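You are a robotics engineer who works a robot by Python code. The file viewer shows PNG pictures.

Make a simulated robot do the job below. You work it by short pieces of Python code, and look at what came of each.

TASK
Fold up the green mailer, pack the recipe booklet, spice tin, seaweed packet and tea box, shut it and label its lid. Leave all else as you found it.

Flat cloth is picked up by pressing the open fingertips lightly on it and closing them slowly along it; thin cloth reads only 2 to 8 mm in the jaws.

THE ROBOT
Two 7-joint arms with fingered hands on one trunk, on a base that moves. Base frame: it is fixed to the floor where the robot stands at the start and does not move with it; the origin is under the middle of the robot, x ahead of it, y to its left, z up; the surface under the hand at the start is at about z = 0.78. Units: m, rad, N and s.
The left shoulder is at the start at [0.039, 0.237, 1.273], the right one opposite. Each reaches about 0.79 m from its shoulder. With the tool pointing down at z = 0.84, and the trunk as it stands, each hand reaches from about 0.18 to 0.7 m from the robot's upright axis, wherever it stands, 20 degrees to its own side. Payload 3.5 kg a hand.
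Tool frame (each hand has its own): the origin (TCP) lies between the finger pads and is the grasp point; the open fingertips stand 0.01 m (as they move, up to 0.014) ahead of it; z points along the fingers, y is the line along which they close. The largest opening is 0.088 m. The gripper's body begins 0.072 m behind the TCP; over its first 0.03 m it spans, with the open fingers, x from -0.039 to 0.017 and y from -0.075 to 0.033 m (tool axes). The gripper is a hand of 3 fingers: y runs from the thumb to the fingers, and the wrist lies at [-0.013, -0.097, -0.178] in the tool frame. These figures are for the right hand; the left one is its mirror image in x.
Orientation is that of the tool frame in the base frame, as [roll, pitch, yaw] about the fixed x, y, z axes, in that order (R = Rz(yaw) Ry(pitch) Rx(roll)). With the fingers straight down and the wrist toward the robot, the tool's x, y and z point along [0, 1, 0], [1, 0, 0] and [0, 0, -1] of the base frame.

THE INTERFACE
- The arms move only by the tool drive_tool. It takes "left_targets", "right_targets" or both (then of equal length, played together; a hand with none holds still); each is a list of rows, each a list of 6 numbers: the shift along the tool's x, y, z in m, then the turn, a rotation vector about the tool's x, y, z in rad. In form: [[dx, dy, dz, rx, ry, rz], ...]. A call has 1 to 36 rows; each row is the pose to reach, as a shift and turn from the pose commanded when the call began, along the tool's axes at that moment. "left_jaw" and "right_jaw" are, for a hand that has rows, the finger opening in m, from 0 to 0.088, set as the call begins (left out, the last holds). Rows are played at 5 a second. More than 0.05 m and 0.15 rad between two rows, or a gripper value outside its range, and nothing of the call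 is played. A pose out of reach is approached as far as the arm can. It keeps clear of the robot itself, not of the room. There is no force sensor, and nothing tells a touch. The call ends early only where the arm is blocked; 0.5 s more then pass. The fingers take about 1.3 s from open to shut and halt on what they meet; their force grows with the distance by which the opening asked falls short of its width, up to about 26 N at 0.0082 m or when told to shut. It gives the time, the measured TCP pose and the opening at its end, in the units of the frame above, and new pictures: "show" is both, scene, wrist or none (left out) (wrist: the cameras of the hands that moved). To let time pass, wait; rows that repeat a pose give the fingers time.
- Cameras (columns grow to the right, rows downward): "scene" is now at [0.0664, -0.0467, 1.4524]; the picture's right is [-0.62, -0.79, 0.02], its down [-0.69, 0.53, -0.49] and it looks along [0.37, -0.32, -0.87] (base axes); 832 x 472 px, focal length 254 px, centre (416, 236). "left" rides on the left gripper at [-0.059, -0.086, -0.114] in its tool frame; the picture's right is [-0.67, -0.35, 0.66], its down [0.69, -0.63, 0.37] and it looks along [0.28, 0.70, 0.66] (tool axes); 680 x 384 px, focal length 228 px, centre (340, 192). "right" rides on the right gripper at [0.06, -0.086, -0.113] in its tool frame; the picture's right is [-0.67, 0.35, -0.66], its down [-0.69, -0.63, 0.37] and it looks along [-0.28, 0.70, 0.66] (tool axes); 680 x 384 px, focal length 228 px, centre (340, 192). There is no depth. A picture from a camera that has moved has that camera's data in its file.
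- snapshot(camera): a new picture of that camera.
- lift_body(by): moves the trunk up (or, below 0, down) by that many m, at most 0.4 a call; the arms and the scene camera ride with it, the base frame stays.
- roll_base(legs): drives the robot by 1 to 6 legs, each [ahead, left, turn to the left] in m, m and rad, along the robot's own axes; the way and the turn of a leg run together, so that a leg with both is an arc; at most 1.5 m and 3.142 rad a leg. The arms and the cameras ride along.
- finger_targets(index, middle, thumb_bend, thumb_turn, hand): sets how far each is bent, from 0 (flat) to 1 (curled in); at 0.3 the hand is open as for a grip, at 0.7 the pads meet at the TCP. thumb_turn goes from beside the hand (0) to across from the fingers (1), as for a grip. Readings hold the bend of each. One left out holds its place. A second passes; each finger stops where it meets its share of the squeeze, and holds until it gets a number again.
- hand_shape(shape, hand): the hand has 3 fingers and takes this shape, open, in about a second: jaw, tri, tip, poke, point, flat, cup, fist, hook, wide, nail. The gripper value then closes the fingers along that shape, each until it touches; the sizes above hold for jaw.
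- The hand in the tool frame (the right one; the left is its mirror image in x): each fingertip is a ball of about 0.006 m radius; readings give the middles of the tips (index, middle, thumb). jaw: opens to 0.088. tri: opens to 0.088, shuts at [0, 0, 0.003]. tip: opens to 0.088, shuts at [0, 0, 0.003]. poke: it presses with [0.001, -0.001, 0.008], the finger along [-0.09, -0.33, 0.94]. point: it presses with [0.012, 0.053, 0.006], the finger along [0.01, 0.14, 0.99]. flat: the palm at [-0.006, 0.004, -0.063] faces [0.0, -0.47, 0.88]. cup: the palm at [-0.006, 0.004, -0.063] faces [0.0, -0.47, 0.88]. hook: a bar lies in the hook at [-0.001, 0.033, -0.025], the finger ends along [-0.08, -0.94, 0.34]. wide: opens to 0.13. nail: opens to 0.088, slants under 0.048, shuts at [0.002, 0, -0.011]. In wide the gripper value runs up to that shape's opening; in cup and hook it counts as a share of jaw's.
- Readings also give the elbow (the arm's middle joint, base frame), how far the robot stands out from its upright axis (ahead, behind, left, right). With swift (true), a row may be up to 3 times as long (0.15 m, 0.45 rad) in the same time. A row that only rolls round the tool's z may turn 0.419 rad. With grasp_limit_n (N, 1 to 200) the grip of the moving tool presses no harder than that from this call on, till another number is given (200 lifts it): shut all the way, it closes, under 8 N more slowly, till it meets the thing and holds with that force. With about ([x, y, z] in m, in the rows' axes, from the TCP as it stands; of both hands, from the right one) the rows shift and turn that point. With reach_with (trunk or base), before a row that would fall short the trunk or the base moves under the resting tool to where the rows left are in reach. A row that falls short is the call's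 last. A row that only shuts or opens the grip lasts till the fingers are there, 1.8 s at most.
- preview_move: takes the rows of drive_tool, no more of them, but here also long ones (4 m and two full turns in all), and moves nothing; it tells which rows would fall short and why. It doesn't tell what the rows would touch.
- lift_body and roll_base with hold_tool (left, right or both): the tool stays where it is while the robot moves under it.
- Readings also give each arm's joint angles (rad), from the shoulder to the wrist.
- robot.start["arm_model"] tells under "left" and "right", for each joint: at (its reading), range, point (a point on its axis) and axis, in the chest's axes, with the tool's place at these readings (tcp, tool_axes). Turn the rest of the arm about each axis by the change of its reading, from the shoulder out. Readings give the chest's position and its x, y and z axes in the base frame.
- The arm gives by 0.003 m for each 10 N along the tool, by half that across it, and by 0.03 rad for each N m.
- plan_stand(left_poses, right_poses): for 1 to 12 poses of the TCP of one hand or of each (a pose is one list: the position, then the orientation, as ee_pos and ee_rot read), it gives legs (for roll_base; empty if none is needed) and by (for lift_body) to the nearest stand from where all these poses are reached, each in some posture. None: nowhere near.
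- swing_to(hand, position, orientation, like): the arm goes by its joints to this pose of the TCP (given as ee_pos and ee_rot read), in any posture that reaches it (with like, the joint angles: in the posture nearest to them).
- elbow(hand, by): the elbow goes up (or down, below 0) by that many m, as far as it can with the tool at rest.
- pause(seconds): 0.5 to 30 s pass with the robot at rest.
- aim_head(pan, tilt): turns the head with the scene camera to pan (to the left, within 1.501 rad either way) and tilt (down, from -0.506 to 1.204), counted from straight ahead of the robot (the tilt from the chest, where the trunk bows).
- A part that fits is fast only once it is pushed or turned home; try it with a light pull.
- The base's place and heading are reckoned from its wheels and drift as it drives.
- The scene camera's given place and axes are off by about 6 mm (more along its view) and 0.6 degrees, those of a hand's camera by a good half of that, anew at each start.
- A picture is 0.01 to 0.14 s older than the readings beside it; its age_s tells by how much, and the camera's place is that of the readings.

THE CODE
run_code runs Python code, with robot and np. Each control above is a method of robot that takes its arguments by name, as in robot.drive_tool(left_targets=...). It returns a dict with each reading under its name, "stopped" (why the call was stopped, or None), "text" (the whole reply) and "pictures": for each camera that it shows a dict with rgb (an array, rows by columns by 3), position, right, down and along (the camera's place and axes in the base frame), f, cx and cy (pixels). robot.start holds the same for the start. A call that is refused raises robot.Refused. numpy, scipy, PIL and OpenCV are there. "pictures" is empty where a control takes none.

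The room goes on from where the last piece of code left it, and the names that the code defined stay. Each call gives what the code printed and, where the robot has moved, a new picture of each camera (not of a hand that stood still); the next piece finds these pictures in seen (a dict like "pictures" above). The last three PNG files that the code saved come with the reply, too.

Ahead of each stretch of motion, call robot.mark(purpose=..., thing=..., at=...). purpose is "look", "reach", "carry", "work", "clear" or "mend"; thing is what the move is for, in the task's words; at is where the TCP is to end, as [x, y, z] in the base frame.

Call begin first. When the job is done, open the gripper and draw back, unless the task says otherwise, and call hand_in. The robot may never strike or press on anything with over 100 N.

Request:
begin()

```text
The code runs in /workdir/runs/start0.
clock: 0.0
left_ee_pos: [0.5391, -0.0173, 1.0915]
left_ee_rot: [-3.14, -0.002, 1.571]
left_opening: 0.0879
left_shape: jaw
left_bend: [0.3, 0.3, 0.3, 0.97]
left_fingertips: [[-0.0044, 0.0494, 0.0022], [0.0096, 0.0507, 0.0033], [-0.0005, -0.0498, -0.0002]]
left_joint angles: [1.079, 0.136, -0.579, 1.508, 1.049, -2.206, 1.646]
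left_elbow: [0.3052, 0.2115, 1.1336]
right_ee_pos: [0.3124, -0.4827, 0.9353]
right_ee_rot: [-3.139, 0.0, 1.571]
right_opening: 0.0876
right_shape: jaw
right_bend: [0.3, 0.3, 0.3, 0.97]
right_fingertips: [[0.0053, 0.0489, 0.002], [-0.0093, 0.0495, 0.0039], [-0.0002, -0.0498, 0.001]]
right_joint angles: [-0.7, 1.766, -0.023, 2.023, 0.695, -0.33, 1.183]
right_elbow: [0.0116, -0.5369, 1.316]
trunk travel left (down, up): [-0.339, 0.115]
robot x, y, heading: [0.0002, -0.0, 0.001]
stands out: [0.603, 0.23, 0.301, 0.601]
chest position: [-0.0171, -0.0025, 1.264]
chest axes: [[0.9993, 0.0001, -0.0385], [0.0, 1.0, 0.0019], [0.0385, -0.0019, 0.9993]]
head pan, tilt: [-0.667, 1.026]
at 0 s; pictures: scene, right, left
```

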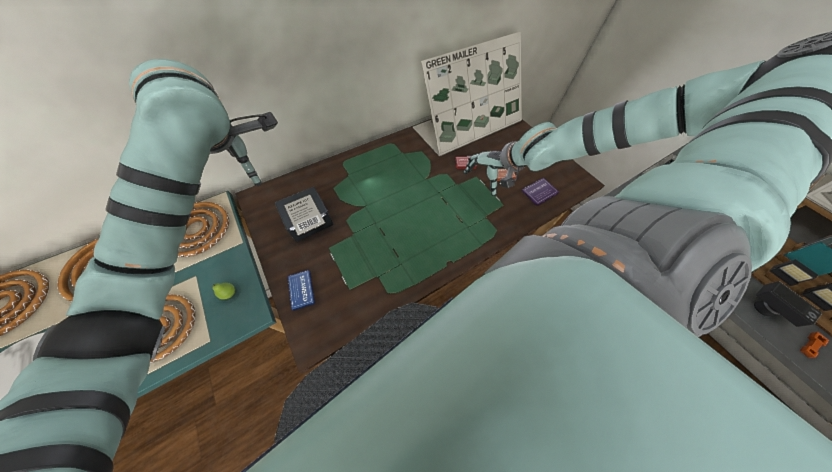

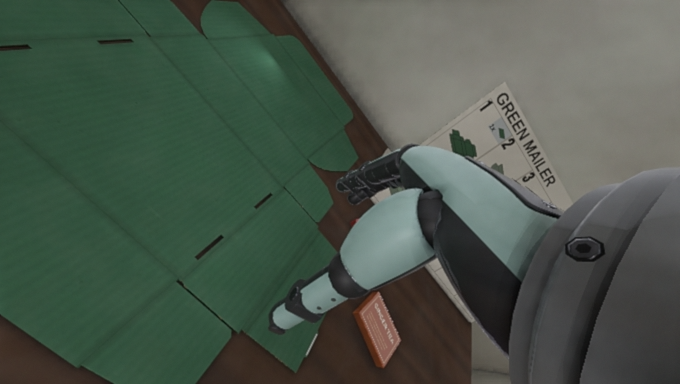

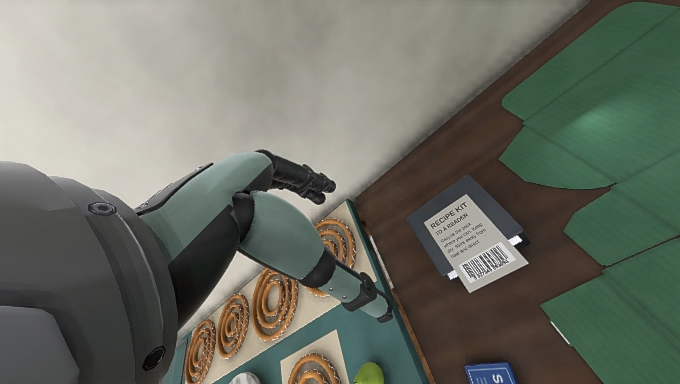

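```python
from PIL import Image
import os, cv2
print(os.getcwd())
s=robot.start
print(s.keys())
for k,v in s.items():
    if k not in('pictures','text'): print(k,v)
for c,p in s['pictures'].items():
    print(c,{k:v for k,v in p.items() if k!='rgb'}, p['rgb'].shape)
def up(p,box=None,k=4,name='a.png'):
    im=Image.fromarray(np.asarray(p['rgb']).astype(np.uint8))
    if box: im=im.crop(box)
    im=im.resize((im.width*k,im.height*k),Image.LANCZOS); im.save(name)
up(s['pictures']['scene'],(400,20,540,170),7,'a.png')
up(s['pictures']['scene'],(220,100,620,380),4,'b.png')
print([m for m in dir(robot) if not m.startswith('_')])
```

```text
/workdir/runs/start0
dict_keys(['stopped', 'text', 'clock', 'left_ee_pos', 'left_ee_rot', 'left_opening', 'left_shape', 'left_bend', 'left_fingertips', 'left_joint angles', 'left_elbow', 'right_ee_pos', 'right_ee_rot', 'right_opening', 'right_shape', 'right_bend', 'right_fingertips', 'right_joint angles', 'right_elbow', 'trunk travel left (down, up)', 'robot x, y, heading', 'stands out', 'chest position', 'chest axes', 'head pan, tilt', 'pictures', 'arm_model'])
stopped None
clock 0.0
left_ee_pos [0.5391, -0.0173, 1.0915]
left_ee_rot [-3.14, -0.002, 1.571]
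left_opening 0.0879
left_shape jaw
left_bend [0.3, 0.3, 0.3, 0.97]
left_fingertips [[-0.0044, 0.0494, 0.0022], [0.0096, 0.0507, 0.0033], [-0.0005, -0.0498, -0.0002]]
left_joint angles [1.079, 0.136, -0.579, 1.508, 1.049, -2.206, 1.646]
left_elbow [0.3052, 0.2115, 1.1336]
right_ee_pos [0.3124, -0.4827, 0.9353]
right_ee_rot [-3.139, 0.0, 1.571]
right_opening 0.0876
right_shape jaw
right_bend [0.3, 0.3, 0.3, 0.97]
right_fingertips [[0.0053, 0.0489, 0.002], [-0.0093, 0.0495, 0.0039], [-0.0002, -0.0498, 0.001]]
right_joint angles [-0.7, 1.766, -0.023, 2.023, 0.695, -0.33, 1.183]
right_elbow [0.0116, -0.5369, 1.316]
trunk travel left (down, up) [-0.339, 0.115]
robot x, y, heading [0.0002, -0.0, 0.001]
stands out [0.603, 0.23, 0.301, 0.601]
chest position [-0.0171, -0.0025, 1.264]
chest axes [[0.9993, 0.0001, -0.0385], [0.0, 1.0, 0.0019], [0.0385, -0.0019, 0.9993]]
head pan, tilt [-0.667, 1.026]
arm_model {'left': {'at': [1.07914, 0.13561, -0.57997, 1.50796, 1.04877, -2.2061, 1.64619], 'range': [[-1.15192, 2.96706], [-0.40143, 2.56563], [-2.56563, 2.56563], [0.03491, 2.51327], [-2.86234, 2.86234], [-2.86234, 2.86234], [-3.00197, 3.00197]], 'point': [[0.0378, 0.1754, 0.0008], [0.0553, 0.2397, 0.0108], [0.134, 0.2379, -0.0337], [0.3266, 0.2122, -0.1204], [0.3848, 0.1448, -0.0848], [0.4565, -0.0001, 0.0231], [0.4913, -0.0003, -0.0195]], 'axis': [[0.0004, -0.9559, -0.2937], [0.4706, -0.259, 0.8435], [-0.8705, 0.0197, 0.4917], [-0.3783, -0.6658, -0.6431], [-0.3688, 0.7456, -0.5551], [-0.9851, 0.0651, -0.1592], [-0.6327, 0.0023, 0.7744]], 'slides': [False, False, False, False, False, False, False], 'tcp': [0.5603, -0.0133, -0.1508], 'tool_axes': [[0.0003, 1.0, -0.0027], [0.9992, -0.0002, 0.0393], [0.0393, -0.0027, -0.9992]]}, 'right': {'at': [-0.70023, 1.7668, -0.02217, 2.02214, 0.69412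, -0.33022, 1.18403], 'range': [[-1.15192, 2.96706], [-0.40143, 2.56563], [-2.56563, 2.56563], [0.03491, 2.51327], [-2.86234, 2.86234], [-2.86234, 2.86234], [-3.00197, 3.00197]], 'point': [[0.0378, -0.1706, 0.0015], [0.0249, -0.2366, 0.006], [0.0189, -0.3245, 0.0259], [0.0264, -0.5353, 0.054], [0.0986, -0.5402, -0.0089], [0.2358, -0.4917, -0.1378], [0.2706, -0.4918, -0.1804]], 'axis': [[-0.0006, -0.9548, 0.2973], [-0.7657, 0.1916, 0.6139], [-0.0673, -0.9732, 0.2198], [0.6564, 0.1228, 0.7443], [0.7055, 0.2495, -0.6633], [0.9378, -0.3255, 0.1209], [0.6325, -0.0022, -0.7746]], 'slides': [False, False, False, False, False, False, False], 'tcp': [0.3395, -0.4795, -0.3118], 'tool_axes': [[-0.0007, 1.0, -0.0034], [0.9992, 0.0008, 0.039], [0.039, -0.0033, -0.9992]]}}
scene {'position': array([ 0.0664, -0.0467,  1.4524]), 'right': array([-0.618 , -0.7859,  0.0223]), 'down': array([-0.6917,  0.53  , -0.4905]), 'along': array([ 0.3736, -0.3186, -0.8712]), 'f': 253.6, 'cx': 416.0, 'cy': 236.0, 'age_s': 0.082} (472, 832, 3)
right {'position': array([ 0.2255, -0.4237,  1.049 ]), 'right': array([ 0.3503, -0.6699,  0.6546]), 'down': array([-0.6281, -0.6865, -0.3663]), 'along': array([ 0.6948, -0.2828, -0.6613]), 'f': 228.0, 'cx': 340.0, 'cy': 192.0, 'age_s': 0.081} (384, 680, 3)
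left {'position': array([ 0.454 , -0.0754,  1.2037]), 'right': array([-0.3495, -0.6697, -0.6552]), 'down': array([-0.6298,  0.6857, -0.3649]), 'along': array([ 0.6937,  0.2851, -0.6615]), 'f': 228.0, 'cx': 340.0, 'cy': 192.0, 'age_s': 0.113} (384, 680, 3)
['Refused', 'start']
at 0 s; pictures: a.png, b.png
```

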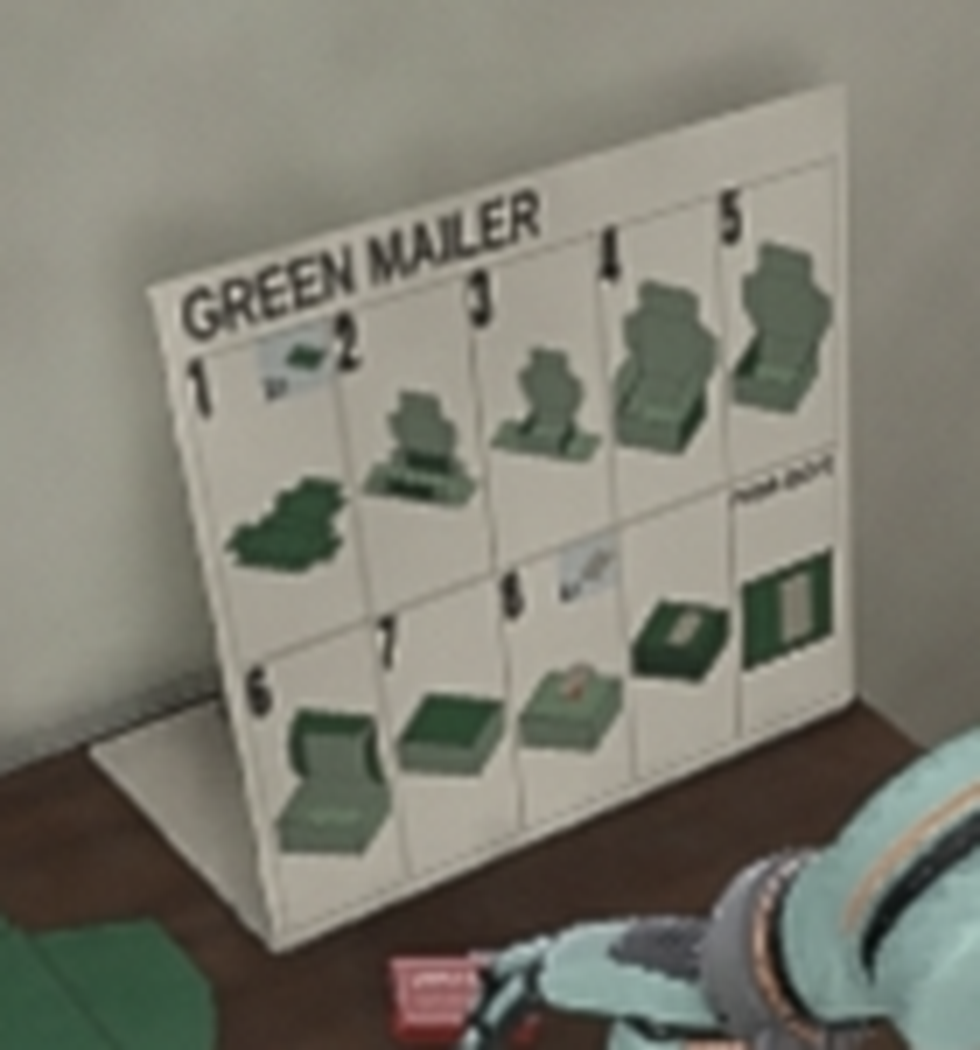

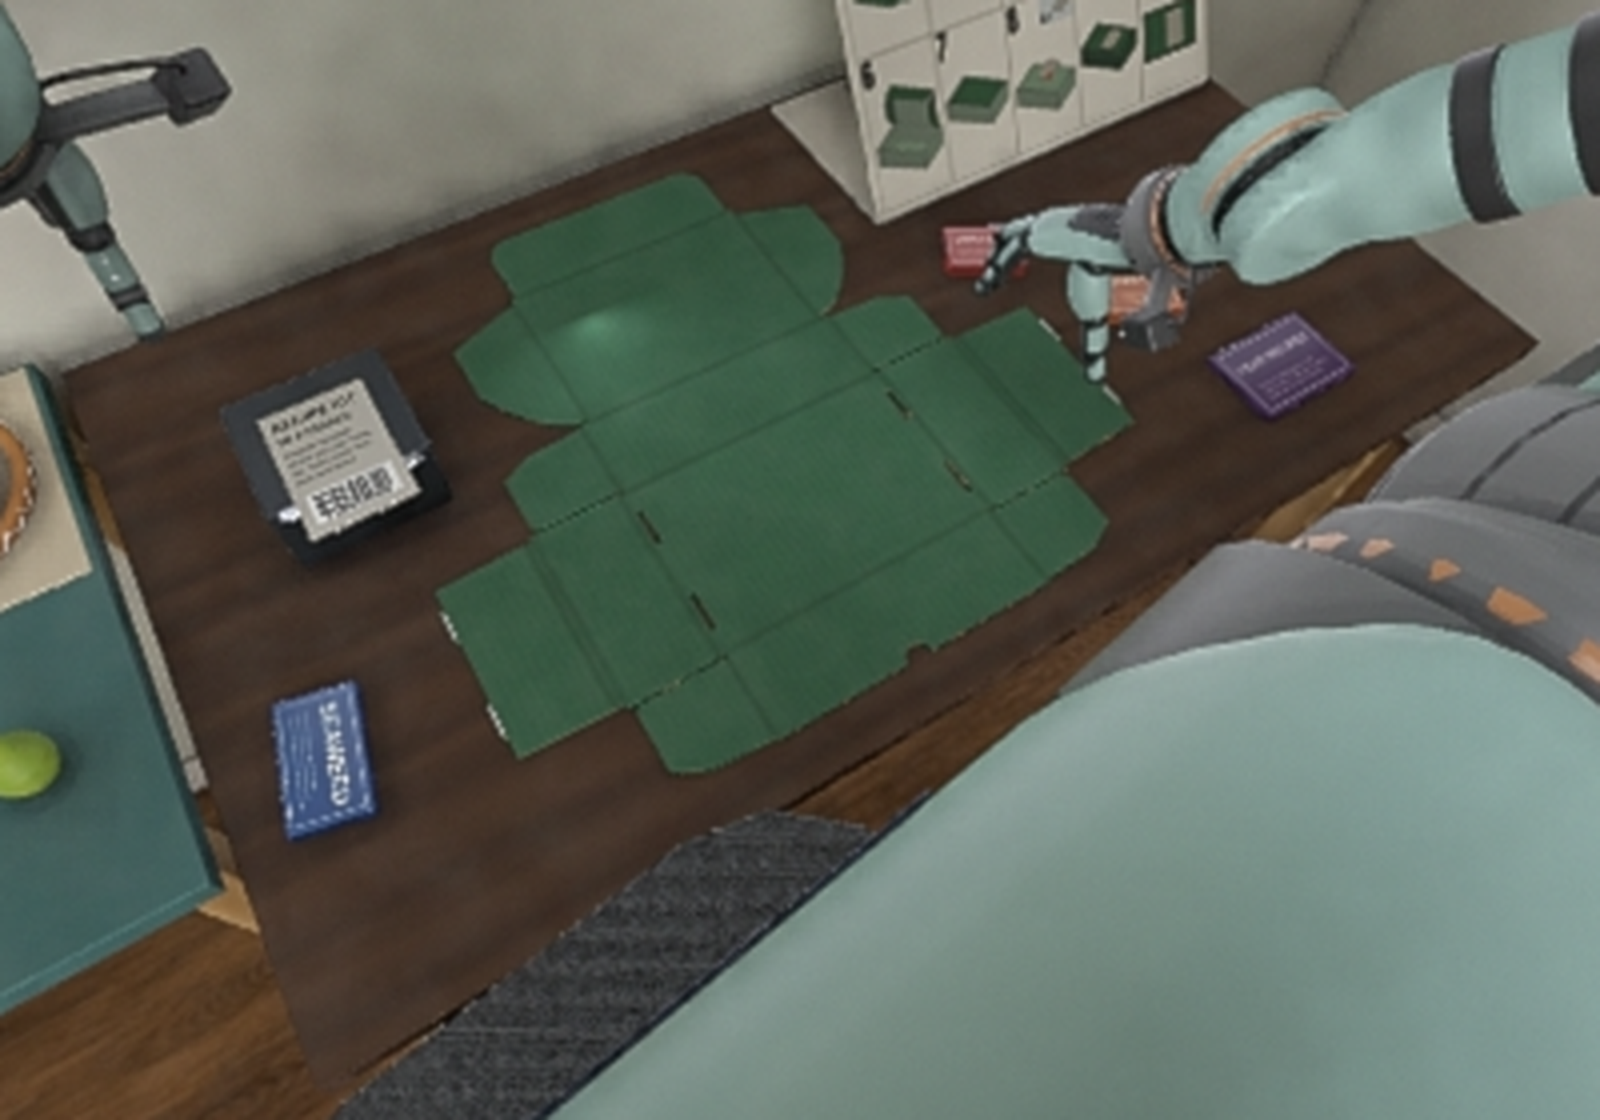

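```python
from PIL import ImageDraw
from scipy.spatial.transform import Rotation as Rot
def proj(p,X):
    X=np.asarray(X,float); d=X-np.asarray(p['position'])
    z=d@np.asarray(p['along'])
    return np.stack([p['cx']+p['f']*(d@np.asarray(p['right']))/z, p['cy']+p['f']*(d@np.asarray(p['down']))/z],-1)
def ray(p,u,v):
    d=np.asarray(p['along'])+np.asarray(p['right'])*(u-p['cx'])/p['f']+np.asarray(p['down'])*(v-p['cy'])/p['f']
    return d/np.linalg.norm(d)
def hit(p,u,v,z=0.78):
    d=ray(p,u,v); o=np.asarray(p['position']); return o+d*(z-o[2])/d[2]
def tri(obs):
    A=np.zeros((3,3));b=np.zeros(3)
    for p,u,v in obs:
        d=ray(p,u,v);M=np.eye(3)-np.outer(d,d);A+=M;b+=M@np.asarray(p['position'])
    X=np.linalg.solve(A,b)
    return X,[np.round(proj(p,X)-[u,v],1) for p,u,v in obs]
def ortho(p,xr,yr,z=0.78,res=0.001,name='o.png',grid=0.05,gain=1.0):
    # up=+x, right=-y
    xs=np.arange(xr[1],xr[0],-res); ys=np.arange(yr[1],yr[0],-res)
    X,Y=np.meshgrid(xs,ys,indexing='ij')
    P=np.stack([X,Y,np.full_like(X,z)],-1)
    uv=proj(p,P).astype(np.float32)-0.5
    dz=(P-np.asarray(p['position']))@np.asarray(p['along'])
    uv[dz<=0]=-100
    im=cv2.remap(np.asarray(p['rgb']).astype(np.uint8),uv[...,0],uv[...,1],cv2.INTER_CUBIC)
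    im=np.clip(im.astype(float)*gain,0,255).astype(np.uint8)
    I=Image.fromarray(im); D=ImageDraw.Draw(I,'RGBA')
    if grid:
        for x in np.arange(np.ceil(xr[0]/grid)*grid,xr[1],grid):
            r=(xr[1]-x)/res; D.line([(0,r),(I.width,r)],fill=(255,255,0,50)); D.text((2,r),f'{x:.2f}',fill=(255,255,0,255))
        for y in np.arange(np.ceil(yr[0]/grid)*grid,yr[1],grid):
            c=(yr[1]-y)/res; D.line([(c,0),(c,I.height)],fill=(255,255,0,50)); D.text((c+2,2),f'{y:.2f}',fill=(255,255,0,255))
    if name: I.save(name)
    return I
P0=s['pictures']
ortho(P0['scene'],(0.0,0.9),(-1.0,0.25),name='a.png',gain=1.5)
ortho(P0['right'],(0.1,0.8),(-0.8,0.0),res=0.0007,name='b.png',gain=1.8)
ortho(P0['left'],(0.2,0.9),(-0.6,0.2),res=0.0007,name='c.png',gain=1.5)
```

```text
at 0 s; pictures: a.png, b.png, c.png
```

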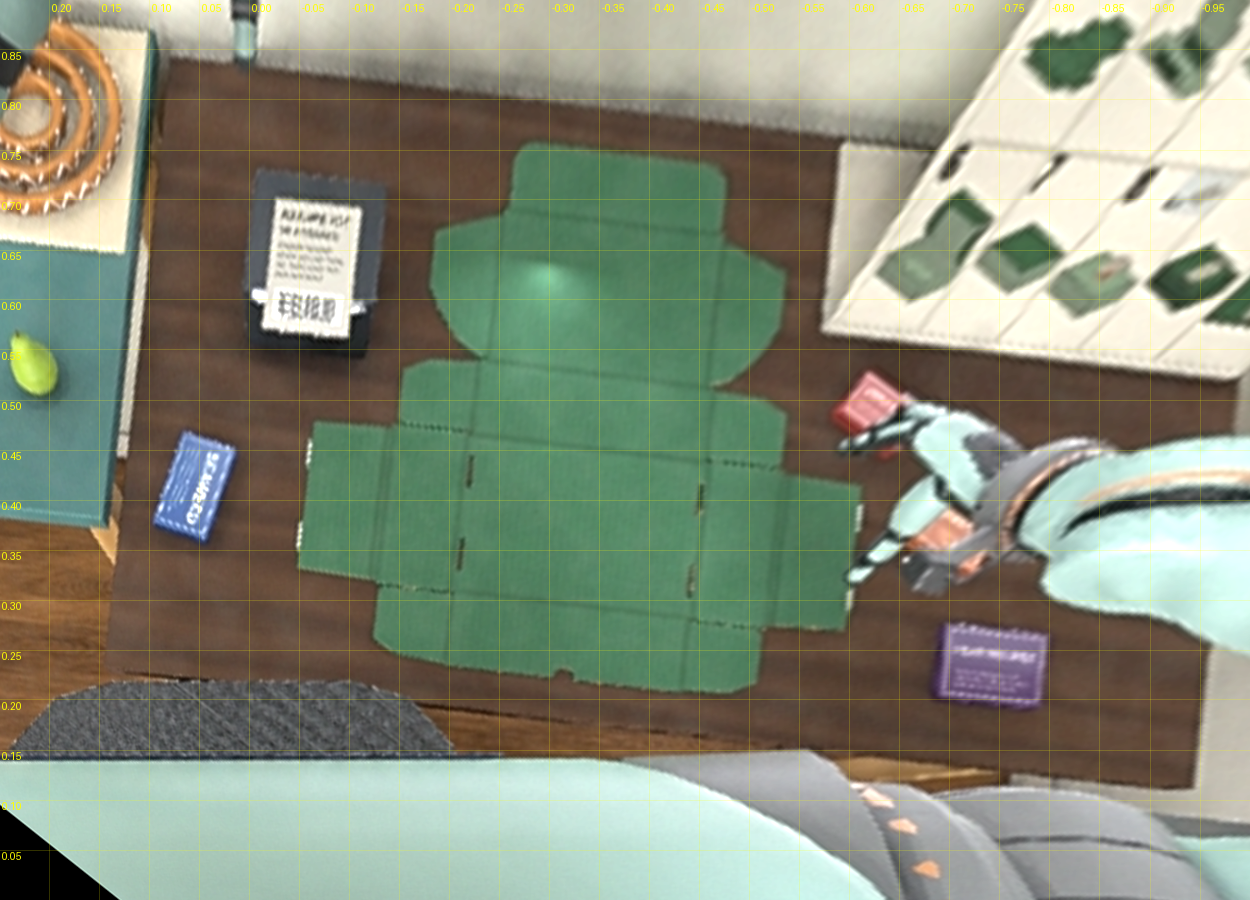

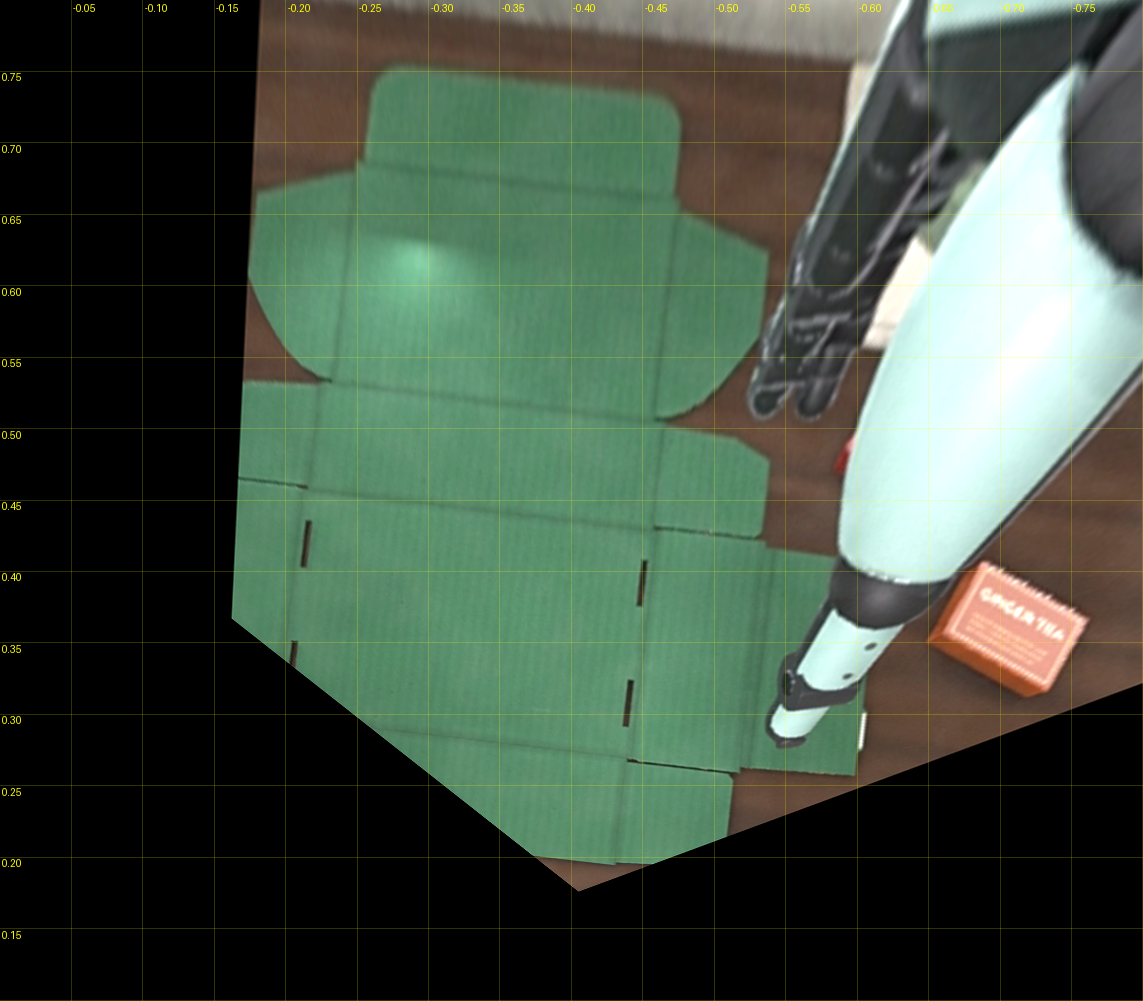

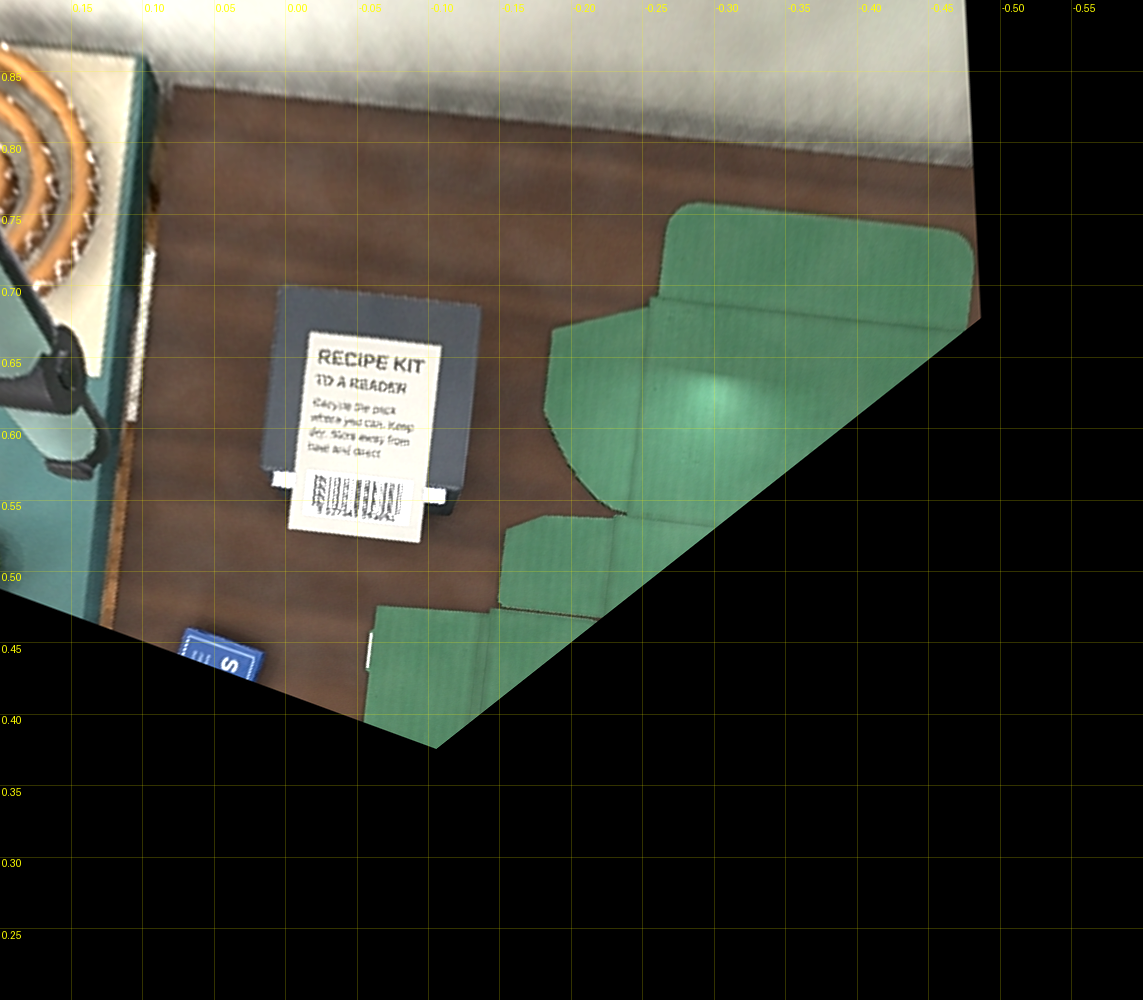

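```python
def upg(p,box=None,k=4,name='a.png',gain=1.0,step=20):
    a=np.clip(np.asarray(p['rgb']).astype(float)*gain,0,255).astype(np.uint8)
    im=Image.fromarray(a)
    if box is None: box=(0,0,im.width,im.height)
    im=im.crop(box); im=im.resize((int(im.width*k),int(im.height*k)),Image.BICUBIC)
    D=ImageDraw.Draw(im,'RGBA')
    if step:
        for u in range(int(np.ceil(box[0]/step))*step,box[2],step):
            D.line([((u-box[0])*k,0),((u-box[0])*k,8)],fill=(255,255,0,255)); D.text(((u-box[0])*k+2,8),str(u),fill=(255,255,0,255))
        for v in range(int(np.ceil(box[1]/step))*step,box[3],step):
            D.line([(0,(v-box[1])*k),(8,(v-box[1])*k)],fill=(255,255,0,255)); D.text((10,(v-box[1])*k-4),str(v),fill=(255,255,0,255))
    if name: im.save(name)
    return im
upg(P0['right'],(0,0,420,384),3,'a.png',1.9)
upg(P0['left'],(390,0,680,384),3,'b.png',1.5)
upg(P0['scene'],(270,135,520,305),6,'c.png',1.6)
```

```text
at 0 s; pictures: a.png, b.png, c.png
```

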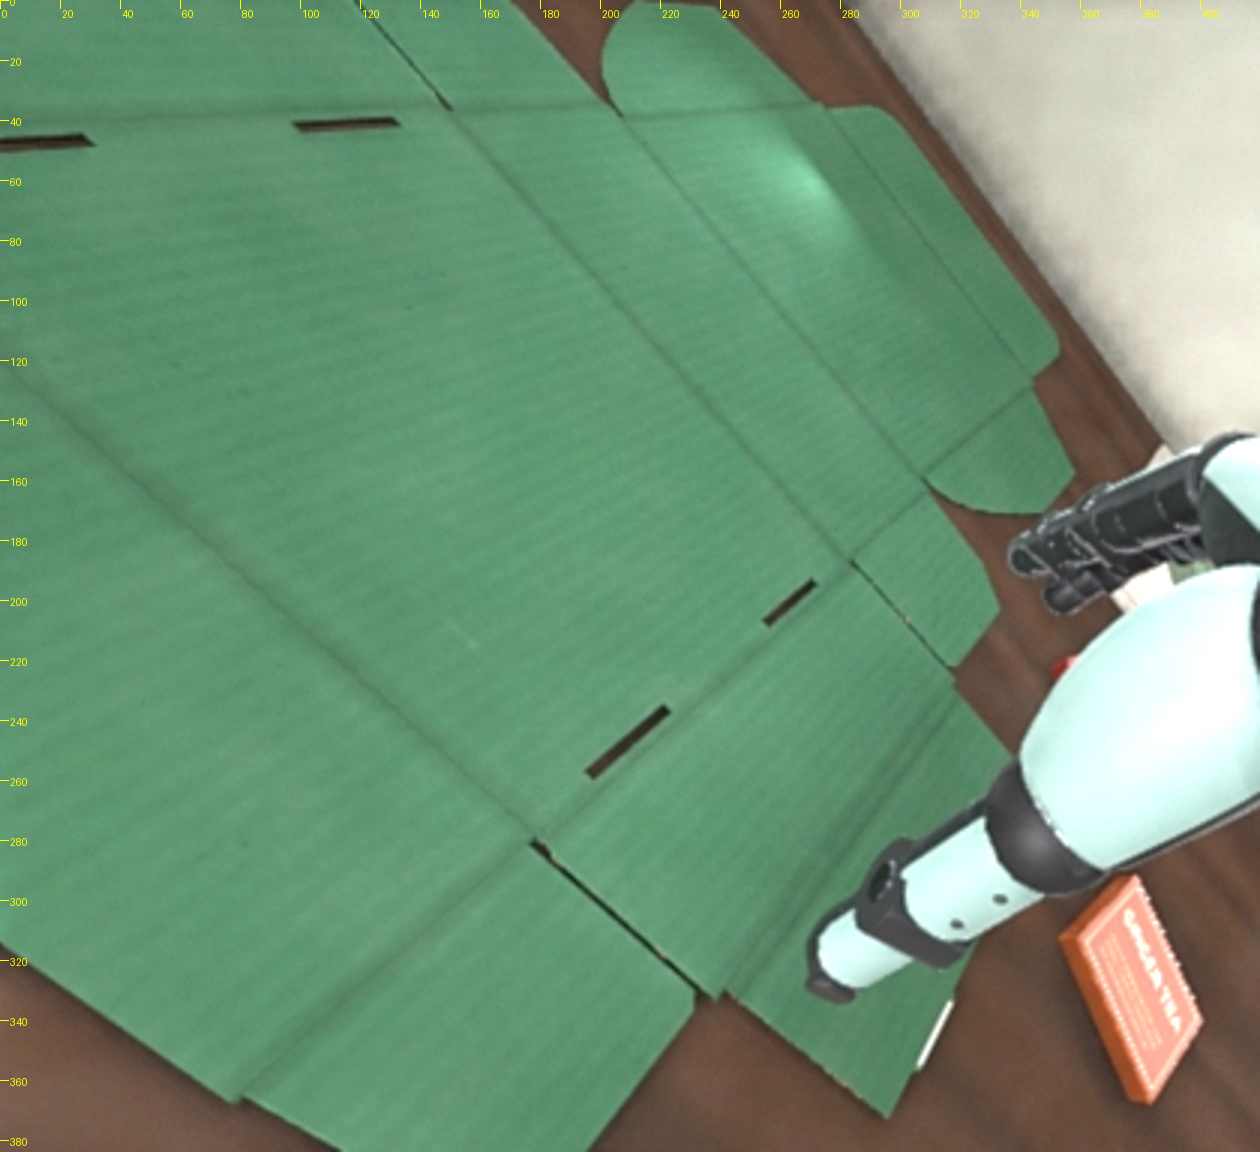

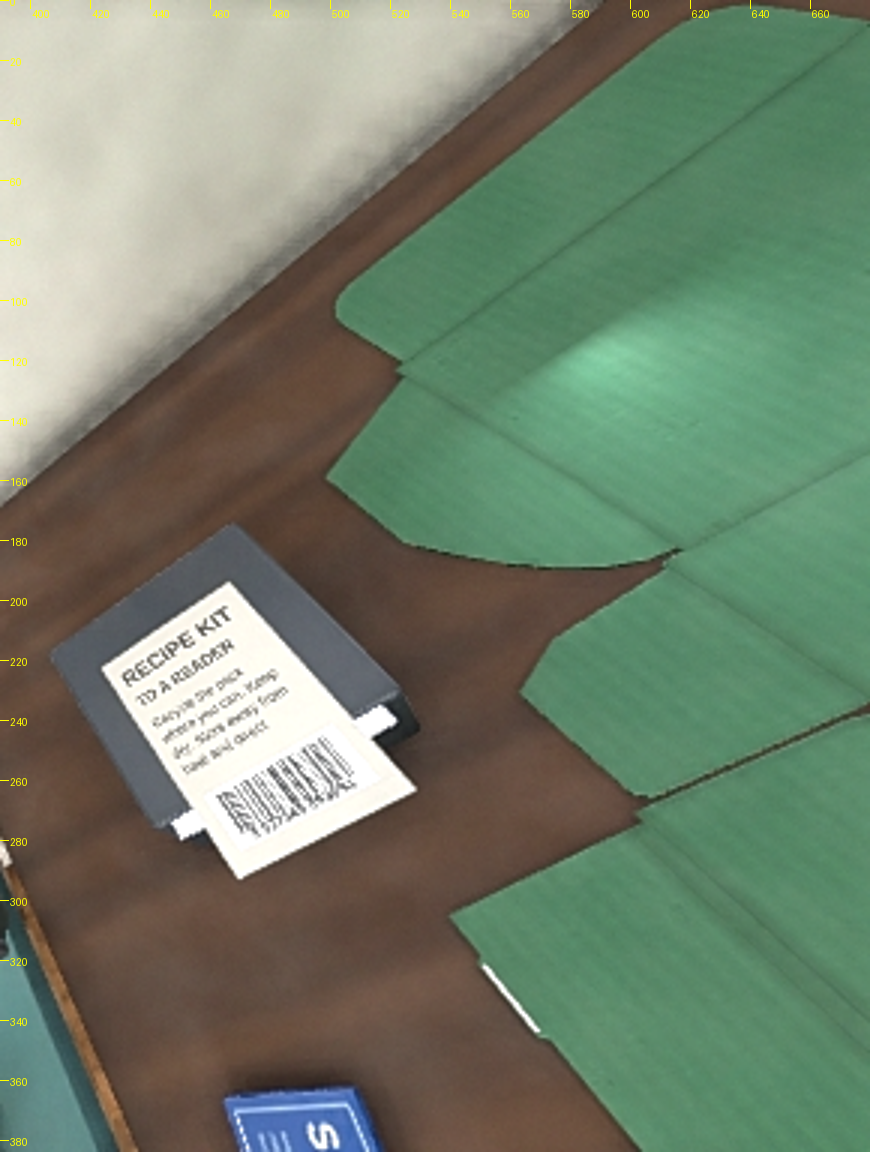

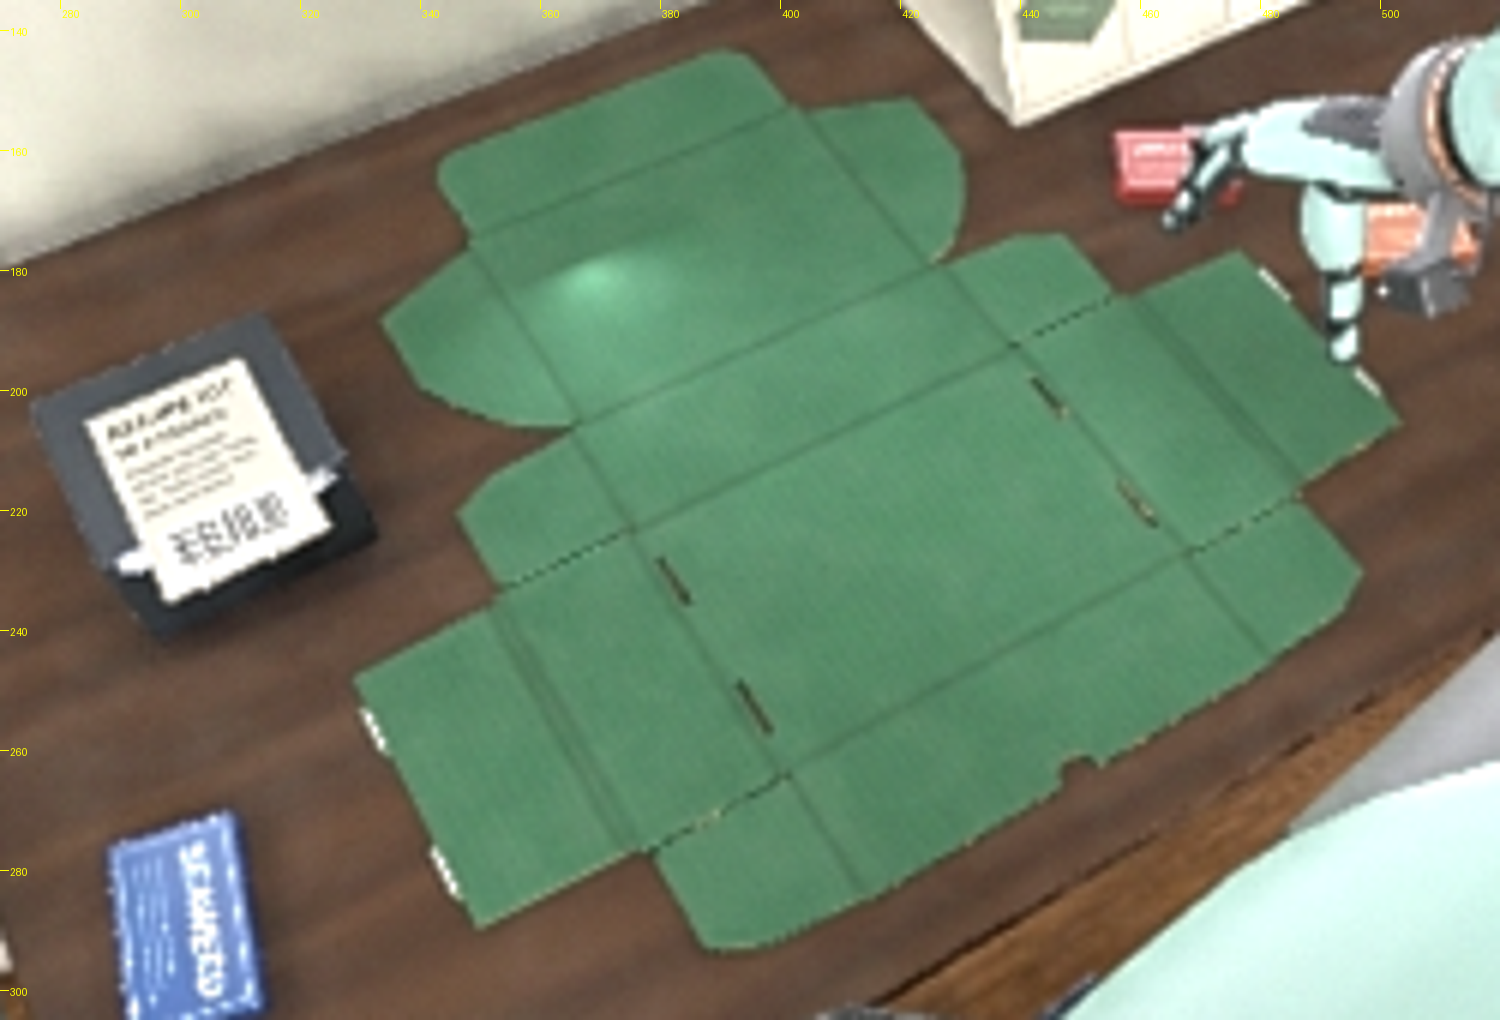

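```python
np.set_printoptions(precision=4,suppress=True,linewidth=160)
S=dict(BL=(375.3,222.8),BR=(439.2,192.5),FR=(468,227),FL=(400.5,264.2),LIf=(328.8,248.2),LIn=(350,289.7),RIf=(476.7,176.8),RIn=(503.7,205.7),
 eBL=(346.2,220.7),eBR=(447,174),dL=(333.5,188.3),dR=(422,151.5),lidL=(348,175.2),lidR=(402.8,152.5),hL=(366.2,205.8),hR=(425,179),fwR=(481.7,244.5),fwL=(414.3,284.5),
 l1=(310.5,194.7),l2=(284.2,205.2),l3=(297.7,235.5),l4=(325.3,222.7),eFR=(484.2+2.5,218.3+0.5),d1=(313.8,187.3),d2=(275,202.5))
Rr=dict(BL=(150.7,36.3),BR=(283.7,186.7),FR=(177,280),RIn=(296,372.7),eBR=(333,202.7),dR=(358.7,156.7),lidR=(344.3,128.3),lidL=(274,34),hL=(207.3,38.7),hR=(308,160),fwR=(78,368.3))
L=dict(LIf=(539.7,305.3),eBL=(563.3,230.7),dL=(498.7,159.3),lidL=(522,123.3),hL=(617.3,183.3),BL=(680.7,235),l1=(466.3,194),l2=(423.7,222.3),l3=(470,293),l4=(529,263.3),d1=(467.7,174),d2=(406.7,217.7))
from scipy.optimize import least_squares
def adj(p,x):
    R=Rot.from_rotvec(x[3:6]).as_matrix(); q=dict(p)
    q['position']=np.asarray(p['position'])+x[:3]
    for k in('right','down','along'): q[k]=R@np.asarray(p[k])
    return q
names=[k for k in S if k in Rr or k in L]+['FL']
cams=['scene','right','left']; OB=[S,Rr,L]
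X0=[]
for k in names:
    o=[(P0[c],*d[k]) for c,d in zip(cams,OB) if k in d]
    X=tri(o)[0] if len(o)>1 else hit(o[0][0],*o[0][1:]); X0.append(X); print(k,X)
def res(x):
    r=[]; Q=[adj(P0[c],x[6*i:6*i+6]) for i,c in enumerate(cams)]; X=x[18:].reshape(-1,3)
    for j,k in enumerate(names):
        for q,d in zip(Q,OB):
            if k in d: r+=list((proj(q,X[j])-d[k])/0.5)
    for i,sg in enumerate((1,.55,.55)):
        r+=list(x[6*i:6*i+3]/(0.004*sg))+list(x[6*i+3:6*i+6]/(0.007*sg))
    zs=[X[names.index(k),2] for k in('BL','BR','FR','FL')]
    r+=[(z-np.mean(zs))/0.0003 for z in zs]
    return np.array(r)
so=least_squares(res,np.r_[np.zeros(18),np.ravel(X0)])
print(so.cost,so.x[:18].reshape(3,6))
for k,X in zip(names,so.x[18:].reshape(-1,3)): print(k,X)
```

```text
BL [ 0.4641 -0.2182  0.7833]
BR [ 0.438  -0.459   0.7764]
FR [ 0.272  -0.4361  0.7912]
LIf [ 0.4761 -0.0637  0.7835]
RIn [ 0.2572 -0.5733  0.8103]
eBL [ 0.5295 -0.1534  0.782 ]
eBR [ 0.494  -0.545   0.7646]
dL [ 0.6686 -0.186   0.7808]
dR [ 0.629  -0.5373  0.7778]
lidL [ 0.6878 -0.2525  0.7832]
lidR [ 0.6701 -0.4771  0.7733]
hL [ 0.5373 -0.2338  0.7826]
hR [ 0.5179 -0.4614  0.7721]
fwR [ 0.2025 -0.4267  0.7951]
l1 [ 0.6226 -0.1038  0.8534]
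l2 [ 0.6295 -0.0281  0.8573]
l3 [ 0.5169 -0.0149  0.8542]
l4 [ 0.5088 -0.0913  0.8539]
d1 [ 0.6508 -0.127   0.8444]
d2 [ 0.6568 -0.011   0.8549]
FL [ 0.309  -0.2002  0.78  ]
15.317915363420534 [[-0.0055  0.0023  0.0032 -0.0019  0.0012 -0.0029]
 [ 0.0052 -0.0001 -0.0013  0.0011 -0.002  -0.0008]
 [-0.0035 -0.0006  0.0003  0.0006  0.0041 -0.0032]]
BL [ 0.461  -0.2193  0.7857]
BR [ 0.4316 -0.4565  0.7858]
FR [ 0.2728 -0.4379  0.7858]
LIf [ 0.4708 -0.0642  0.7846]
RIn [ 0.2639 -0.6001  0.7747]
eBL [ 0.5236 -0.1541  0.784 ]
eBR [ 0.4773 -0.5345  0.7854]
dL [ 0.6606 -0.1861  0.7849]
dR [ 0.6139 -0.5316  0.7911]
lidL [ 0.6827 -0.2538  0.7862]
lidR [ 0.6577 -0.4744  0.783 ]
hL [ 0.5326 -0.2362  0.7862]
hR [ 0.5073 -0.4585  0.7842]
fwR [ 0.2015 -0.4302  0.7869]
l1 [ 0.6162 -0.1038  0.8559]
l2 [ 0.6235 -0.0291  0.8594]
l3 [ 0.512  -0.0155  0.855 ]
l4 [ 0.5038 -0.091   0.8549]
d1 [ 0.6431 -0.1275  0.8485]
d2 [ 0.6508 -0.012   0.8568]
FL [ 0.3013 -0.1992  0.7857]
at 0 s; pictures: none, as the robot has not moved
```

```python
AM=s['arm_model']
def Rm(e): return Rot.from_euler('xyz',e).as_matrix()
def rv(v): return Rot.from_rotvec(v).as_matrix()
def fk_chest(h,q,full=False):
    m=AM[h]; R=np.eye(3); t=np.zeros(3); pts=[]
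    for i in range(7):
        a=np.array(m['axis'][i]);a/=np.linalg.norm(a);p=np.array(m['point'][i])
        pts.append(R@p+t)
        Ri=rv(a*(q[i]-m['at'][i])); t=R@(p-Ri@p)+t; R=R@Ri
    T=np.array(m['tool_axes']).T
    o=(R@np.array(m['tcp'])+t,R@T)
    return o+(np.array(pts),) if full else o
def fk(h,q,r,full=False):
    C=np.array(r['chest axes']).T; c=np.array(r['chest position'])
    o=fk_chest(h,q,True)
    return (C@o[0]+c,C@o[1])+((o[2]@C.T+c,) if full else ())
for h in('left','right'):
    p,R,pts=fk(h,s[h+'_joint angles'],s,True); print(h,p,Rot.from_matrix(R).as_euler('xyz'));print(pts)
    print('in tool',(pts-p)@R)
def ik(h,p,R,q0,r,w=0.02):
    lo,hi=np.array(AM[h]['range']).T
    q0=np.clip(q0,lo+1e-3,hi-1e-3)
    def f(q):
        pp,RR=fk(h,q,r); return np.r_[(pp-p)*10,Rot.from_matrix(RR@R.T).as_rotvec()*2,(q-q0)*w]
    so=least_squares(f,q0,bounds=(lo,hi)); e=f(so.x)
    return so.x,np.linalg.norm(e[:3])/10,np.linalg.norm(e[3:6])/2
print(s['text'][:300])
print(robot.preview_move(left_targets=[[0,0,0.1,0,0,0]]))
```

```text
left [ 0.5372 -0.0152  1.0918] [3.141  0.0015 1.5712]
[[ 0.0207  0.1729  1.2637]
 [ 0.0386  0.2372  1.2731]
 [ 0.1155  0.2355  1.2256]
 [ 0.3047  0.2101  1.1315]
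 [ 0.3642  0.1427  1.1648]
 [ 0.4402 -0.0023  1.2696]
 [ 0.4733 -0.0024  1.2257]]
in tool [[ 0.188  -0.5163 -0.1724]
 [ 0.2523 -0.4984 -0.182 ]
 [ 0.2506 -0.4215 -0.1344]
 [ 0.2253 -0.2324 -0.0402]
 [ 0.1579 -0.1728 -0.0733]
 [ 0.0127 -0.0969 -0.1779]
 [ 0.0126 -0.0638 -0.134 ]]
right [ 0.3098 -0.4809  0.9381] [-3.1414  0.      1.5718]
[[ 0.0207 -0.1731  1.2637]
 [ 0.008  -0.2391  1.2686]
 [ 0.0027 -0.3271  1.2885]
 [ 0.0112 -0.5379  1.3157]
 [ 0.0809 -0.5426  1.25  ]
 [ 0.213  -0.4937  1.116 ]
 [ 0.2461 -0.4936  1.0721]]
in tool [[ 0.3081 -0.2888 -0.3255]
 [ 0.2421 -0.3016 -0.3304]
 [ 0.1541 -0.3069 -0.3503]
 [-0.0567 -0.2987 -0.3775]
 [-0.0615 -0.229  -0.3119]
 [-0.0127 -0.0968 -0.1779]
 [-0.0127 -0.0637 -0.134 ]]
clock: 0.0
left_ee_pos: [0.5391, -0.0173, 1.0915]
left_ee_rot: [-3.14, -0.002, 1.571]
left_opening: 0.0879
left_shape: jaw
left_bend: [0.3, 0.3, 0.3, 0.97]
left_fingertips: [[-0.0044, 0.0494, 0.0022], [0.0096, 0.0507, 0.0033], [-0.0005, -0.0498, -0.0002]]
left_joint angles: [1.079, 0.136, -0.579, 1.
{'stopped': None, 'text': 'every row is in reach\nleft fingertips at the last pose, as now bent (base frame): [[0.587, -0.021, 0.99], [0.588, -0.007, 0.989], [0.488, -0.016, 0.991]]', 'every row is in reach': '', 'left fingertips at the last pose, as now bent (base frame)': [[0.587, -0.021, 0.99], [0.588, -0.007, 0.989], [0.488, -0.016, 0.991]], 'pictures': {}}
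at 0 s; pictures: scene
```

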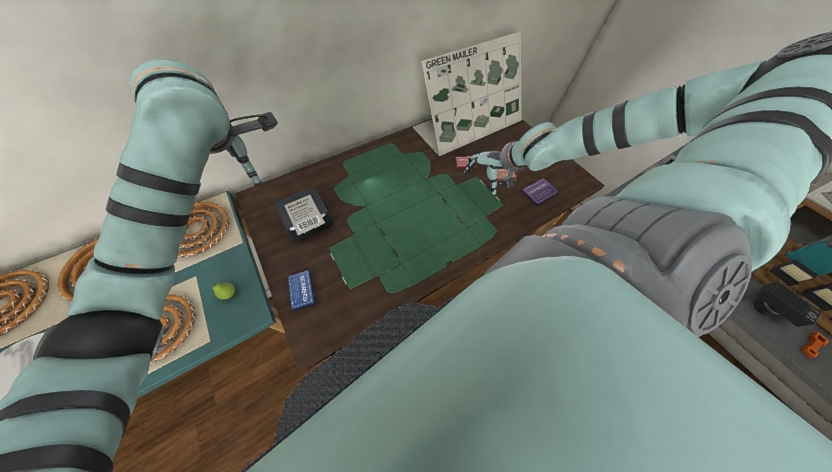

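```python
robot.mark(purpose="reach",thing="green mailer",at=[0.367,-0.329,0.80])
r=robot.roll_base(legs=[[-0.045,-0.282,-0.117]])
print(r['text'])
PA=r['pictures']
r=robot.aim_head(pan=0.0,tilt=0.98)
print(r['head pan, tilt'])
```

```text
clock: 2.6
left_ee_pos: [0.4739, -0.3547, 1.0903]
left_ee_rot: [-3.14, -0.004, 1.457]
left_opening: 0.0879
left_shape: jaw
left_bend: [0.3, 0.3, 0.3, 0.97]
left_fingertips: [[-0.0044, 0.0494, 0.0022], [0.0096, 0.0507, 0.0033], [-0.0005, -0.0498, -0.0002]]
left_joint angles: [1.079, 0.136, -0.579, 1.508, 1.051, -2.206, 1.646]
left_elbow: [0.2683, -0.1009, 1.1324]
right_ee_pos: [0.196, -0.7915, 0.9363]
right_ee_rot: [-3.14, -0.002, 1.461]
right_opening: 0.0877
right_shape: jaw
right_bend: [0.3, 0.3, 0.3, 0.97]
right_fingertips: [[0.0053, 0.0489, 0.002], [-0.0093, 0.0495, 0.0039], [-0.0002, -0.0498, 0.001]]
right_joint angles: [-0.698, 1.768, -0.024, 2.023, 0.696, -0.33, 1.185]
right_elbow: [-0.1103, -0.8109, 1.3129]
trunk travel left (down, up): [-0.339, 0.115]
robot x, y, heading: [-0.0617, -0.2773, -0.112]
stands out: [0.603, 0.252, 0.3, 0.603]
chest position: [-0.0778, -0.2774, 1.2637]
chest axes: [[0.9929, -0.1126, -0.0383], [0.1128, 0.9936, 0.0028], [0.0378, -0.0071, 0.9993]]
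head pan, tilt: [-0.667, 1.026]
[0.0, 0.981]
at 4 s; pictures: scene, right, left
```

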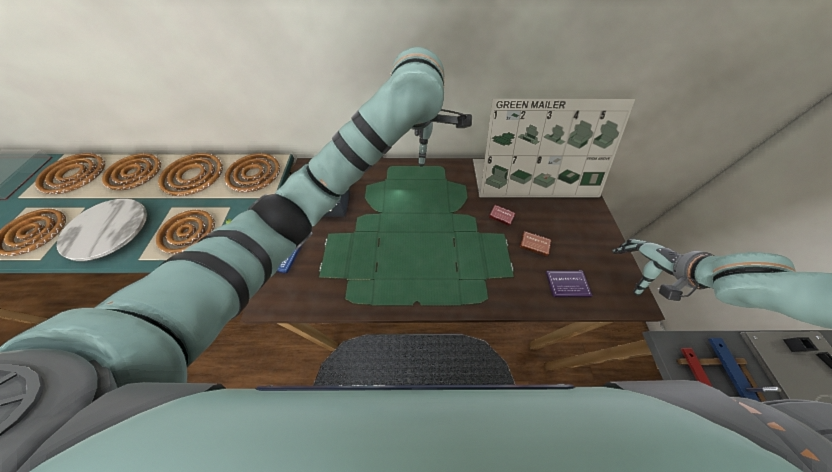

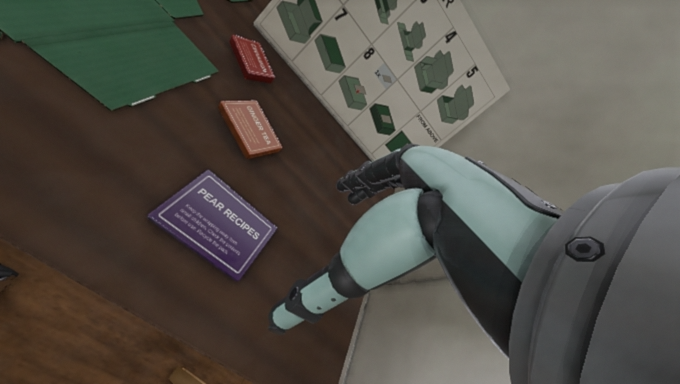

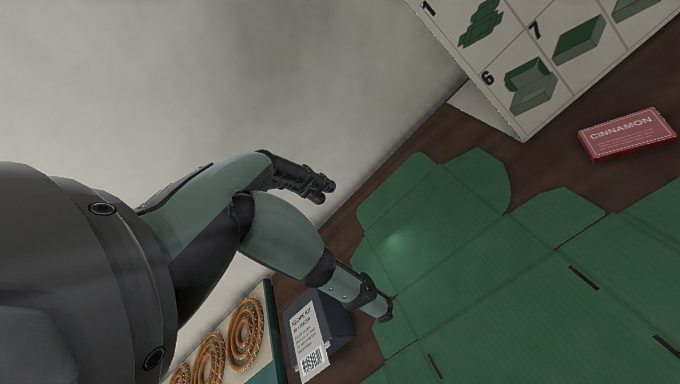

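```python
P1=dict(seen)
upg(P1['scene'],(300,150,610,320),5,'a.png',1.6)
upg(P1['right'],(0,0,520,300),3,'b.png',1.6)
upg(P1['left'],(280,0,680,384),3.5,'c.png',1.8)
```

```text
at 4 s; pictures: a.png, b.png, c.png
```

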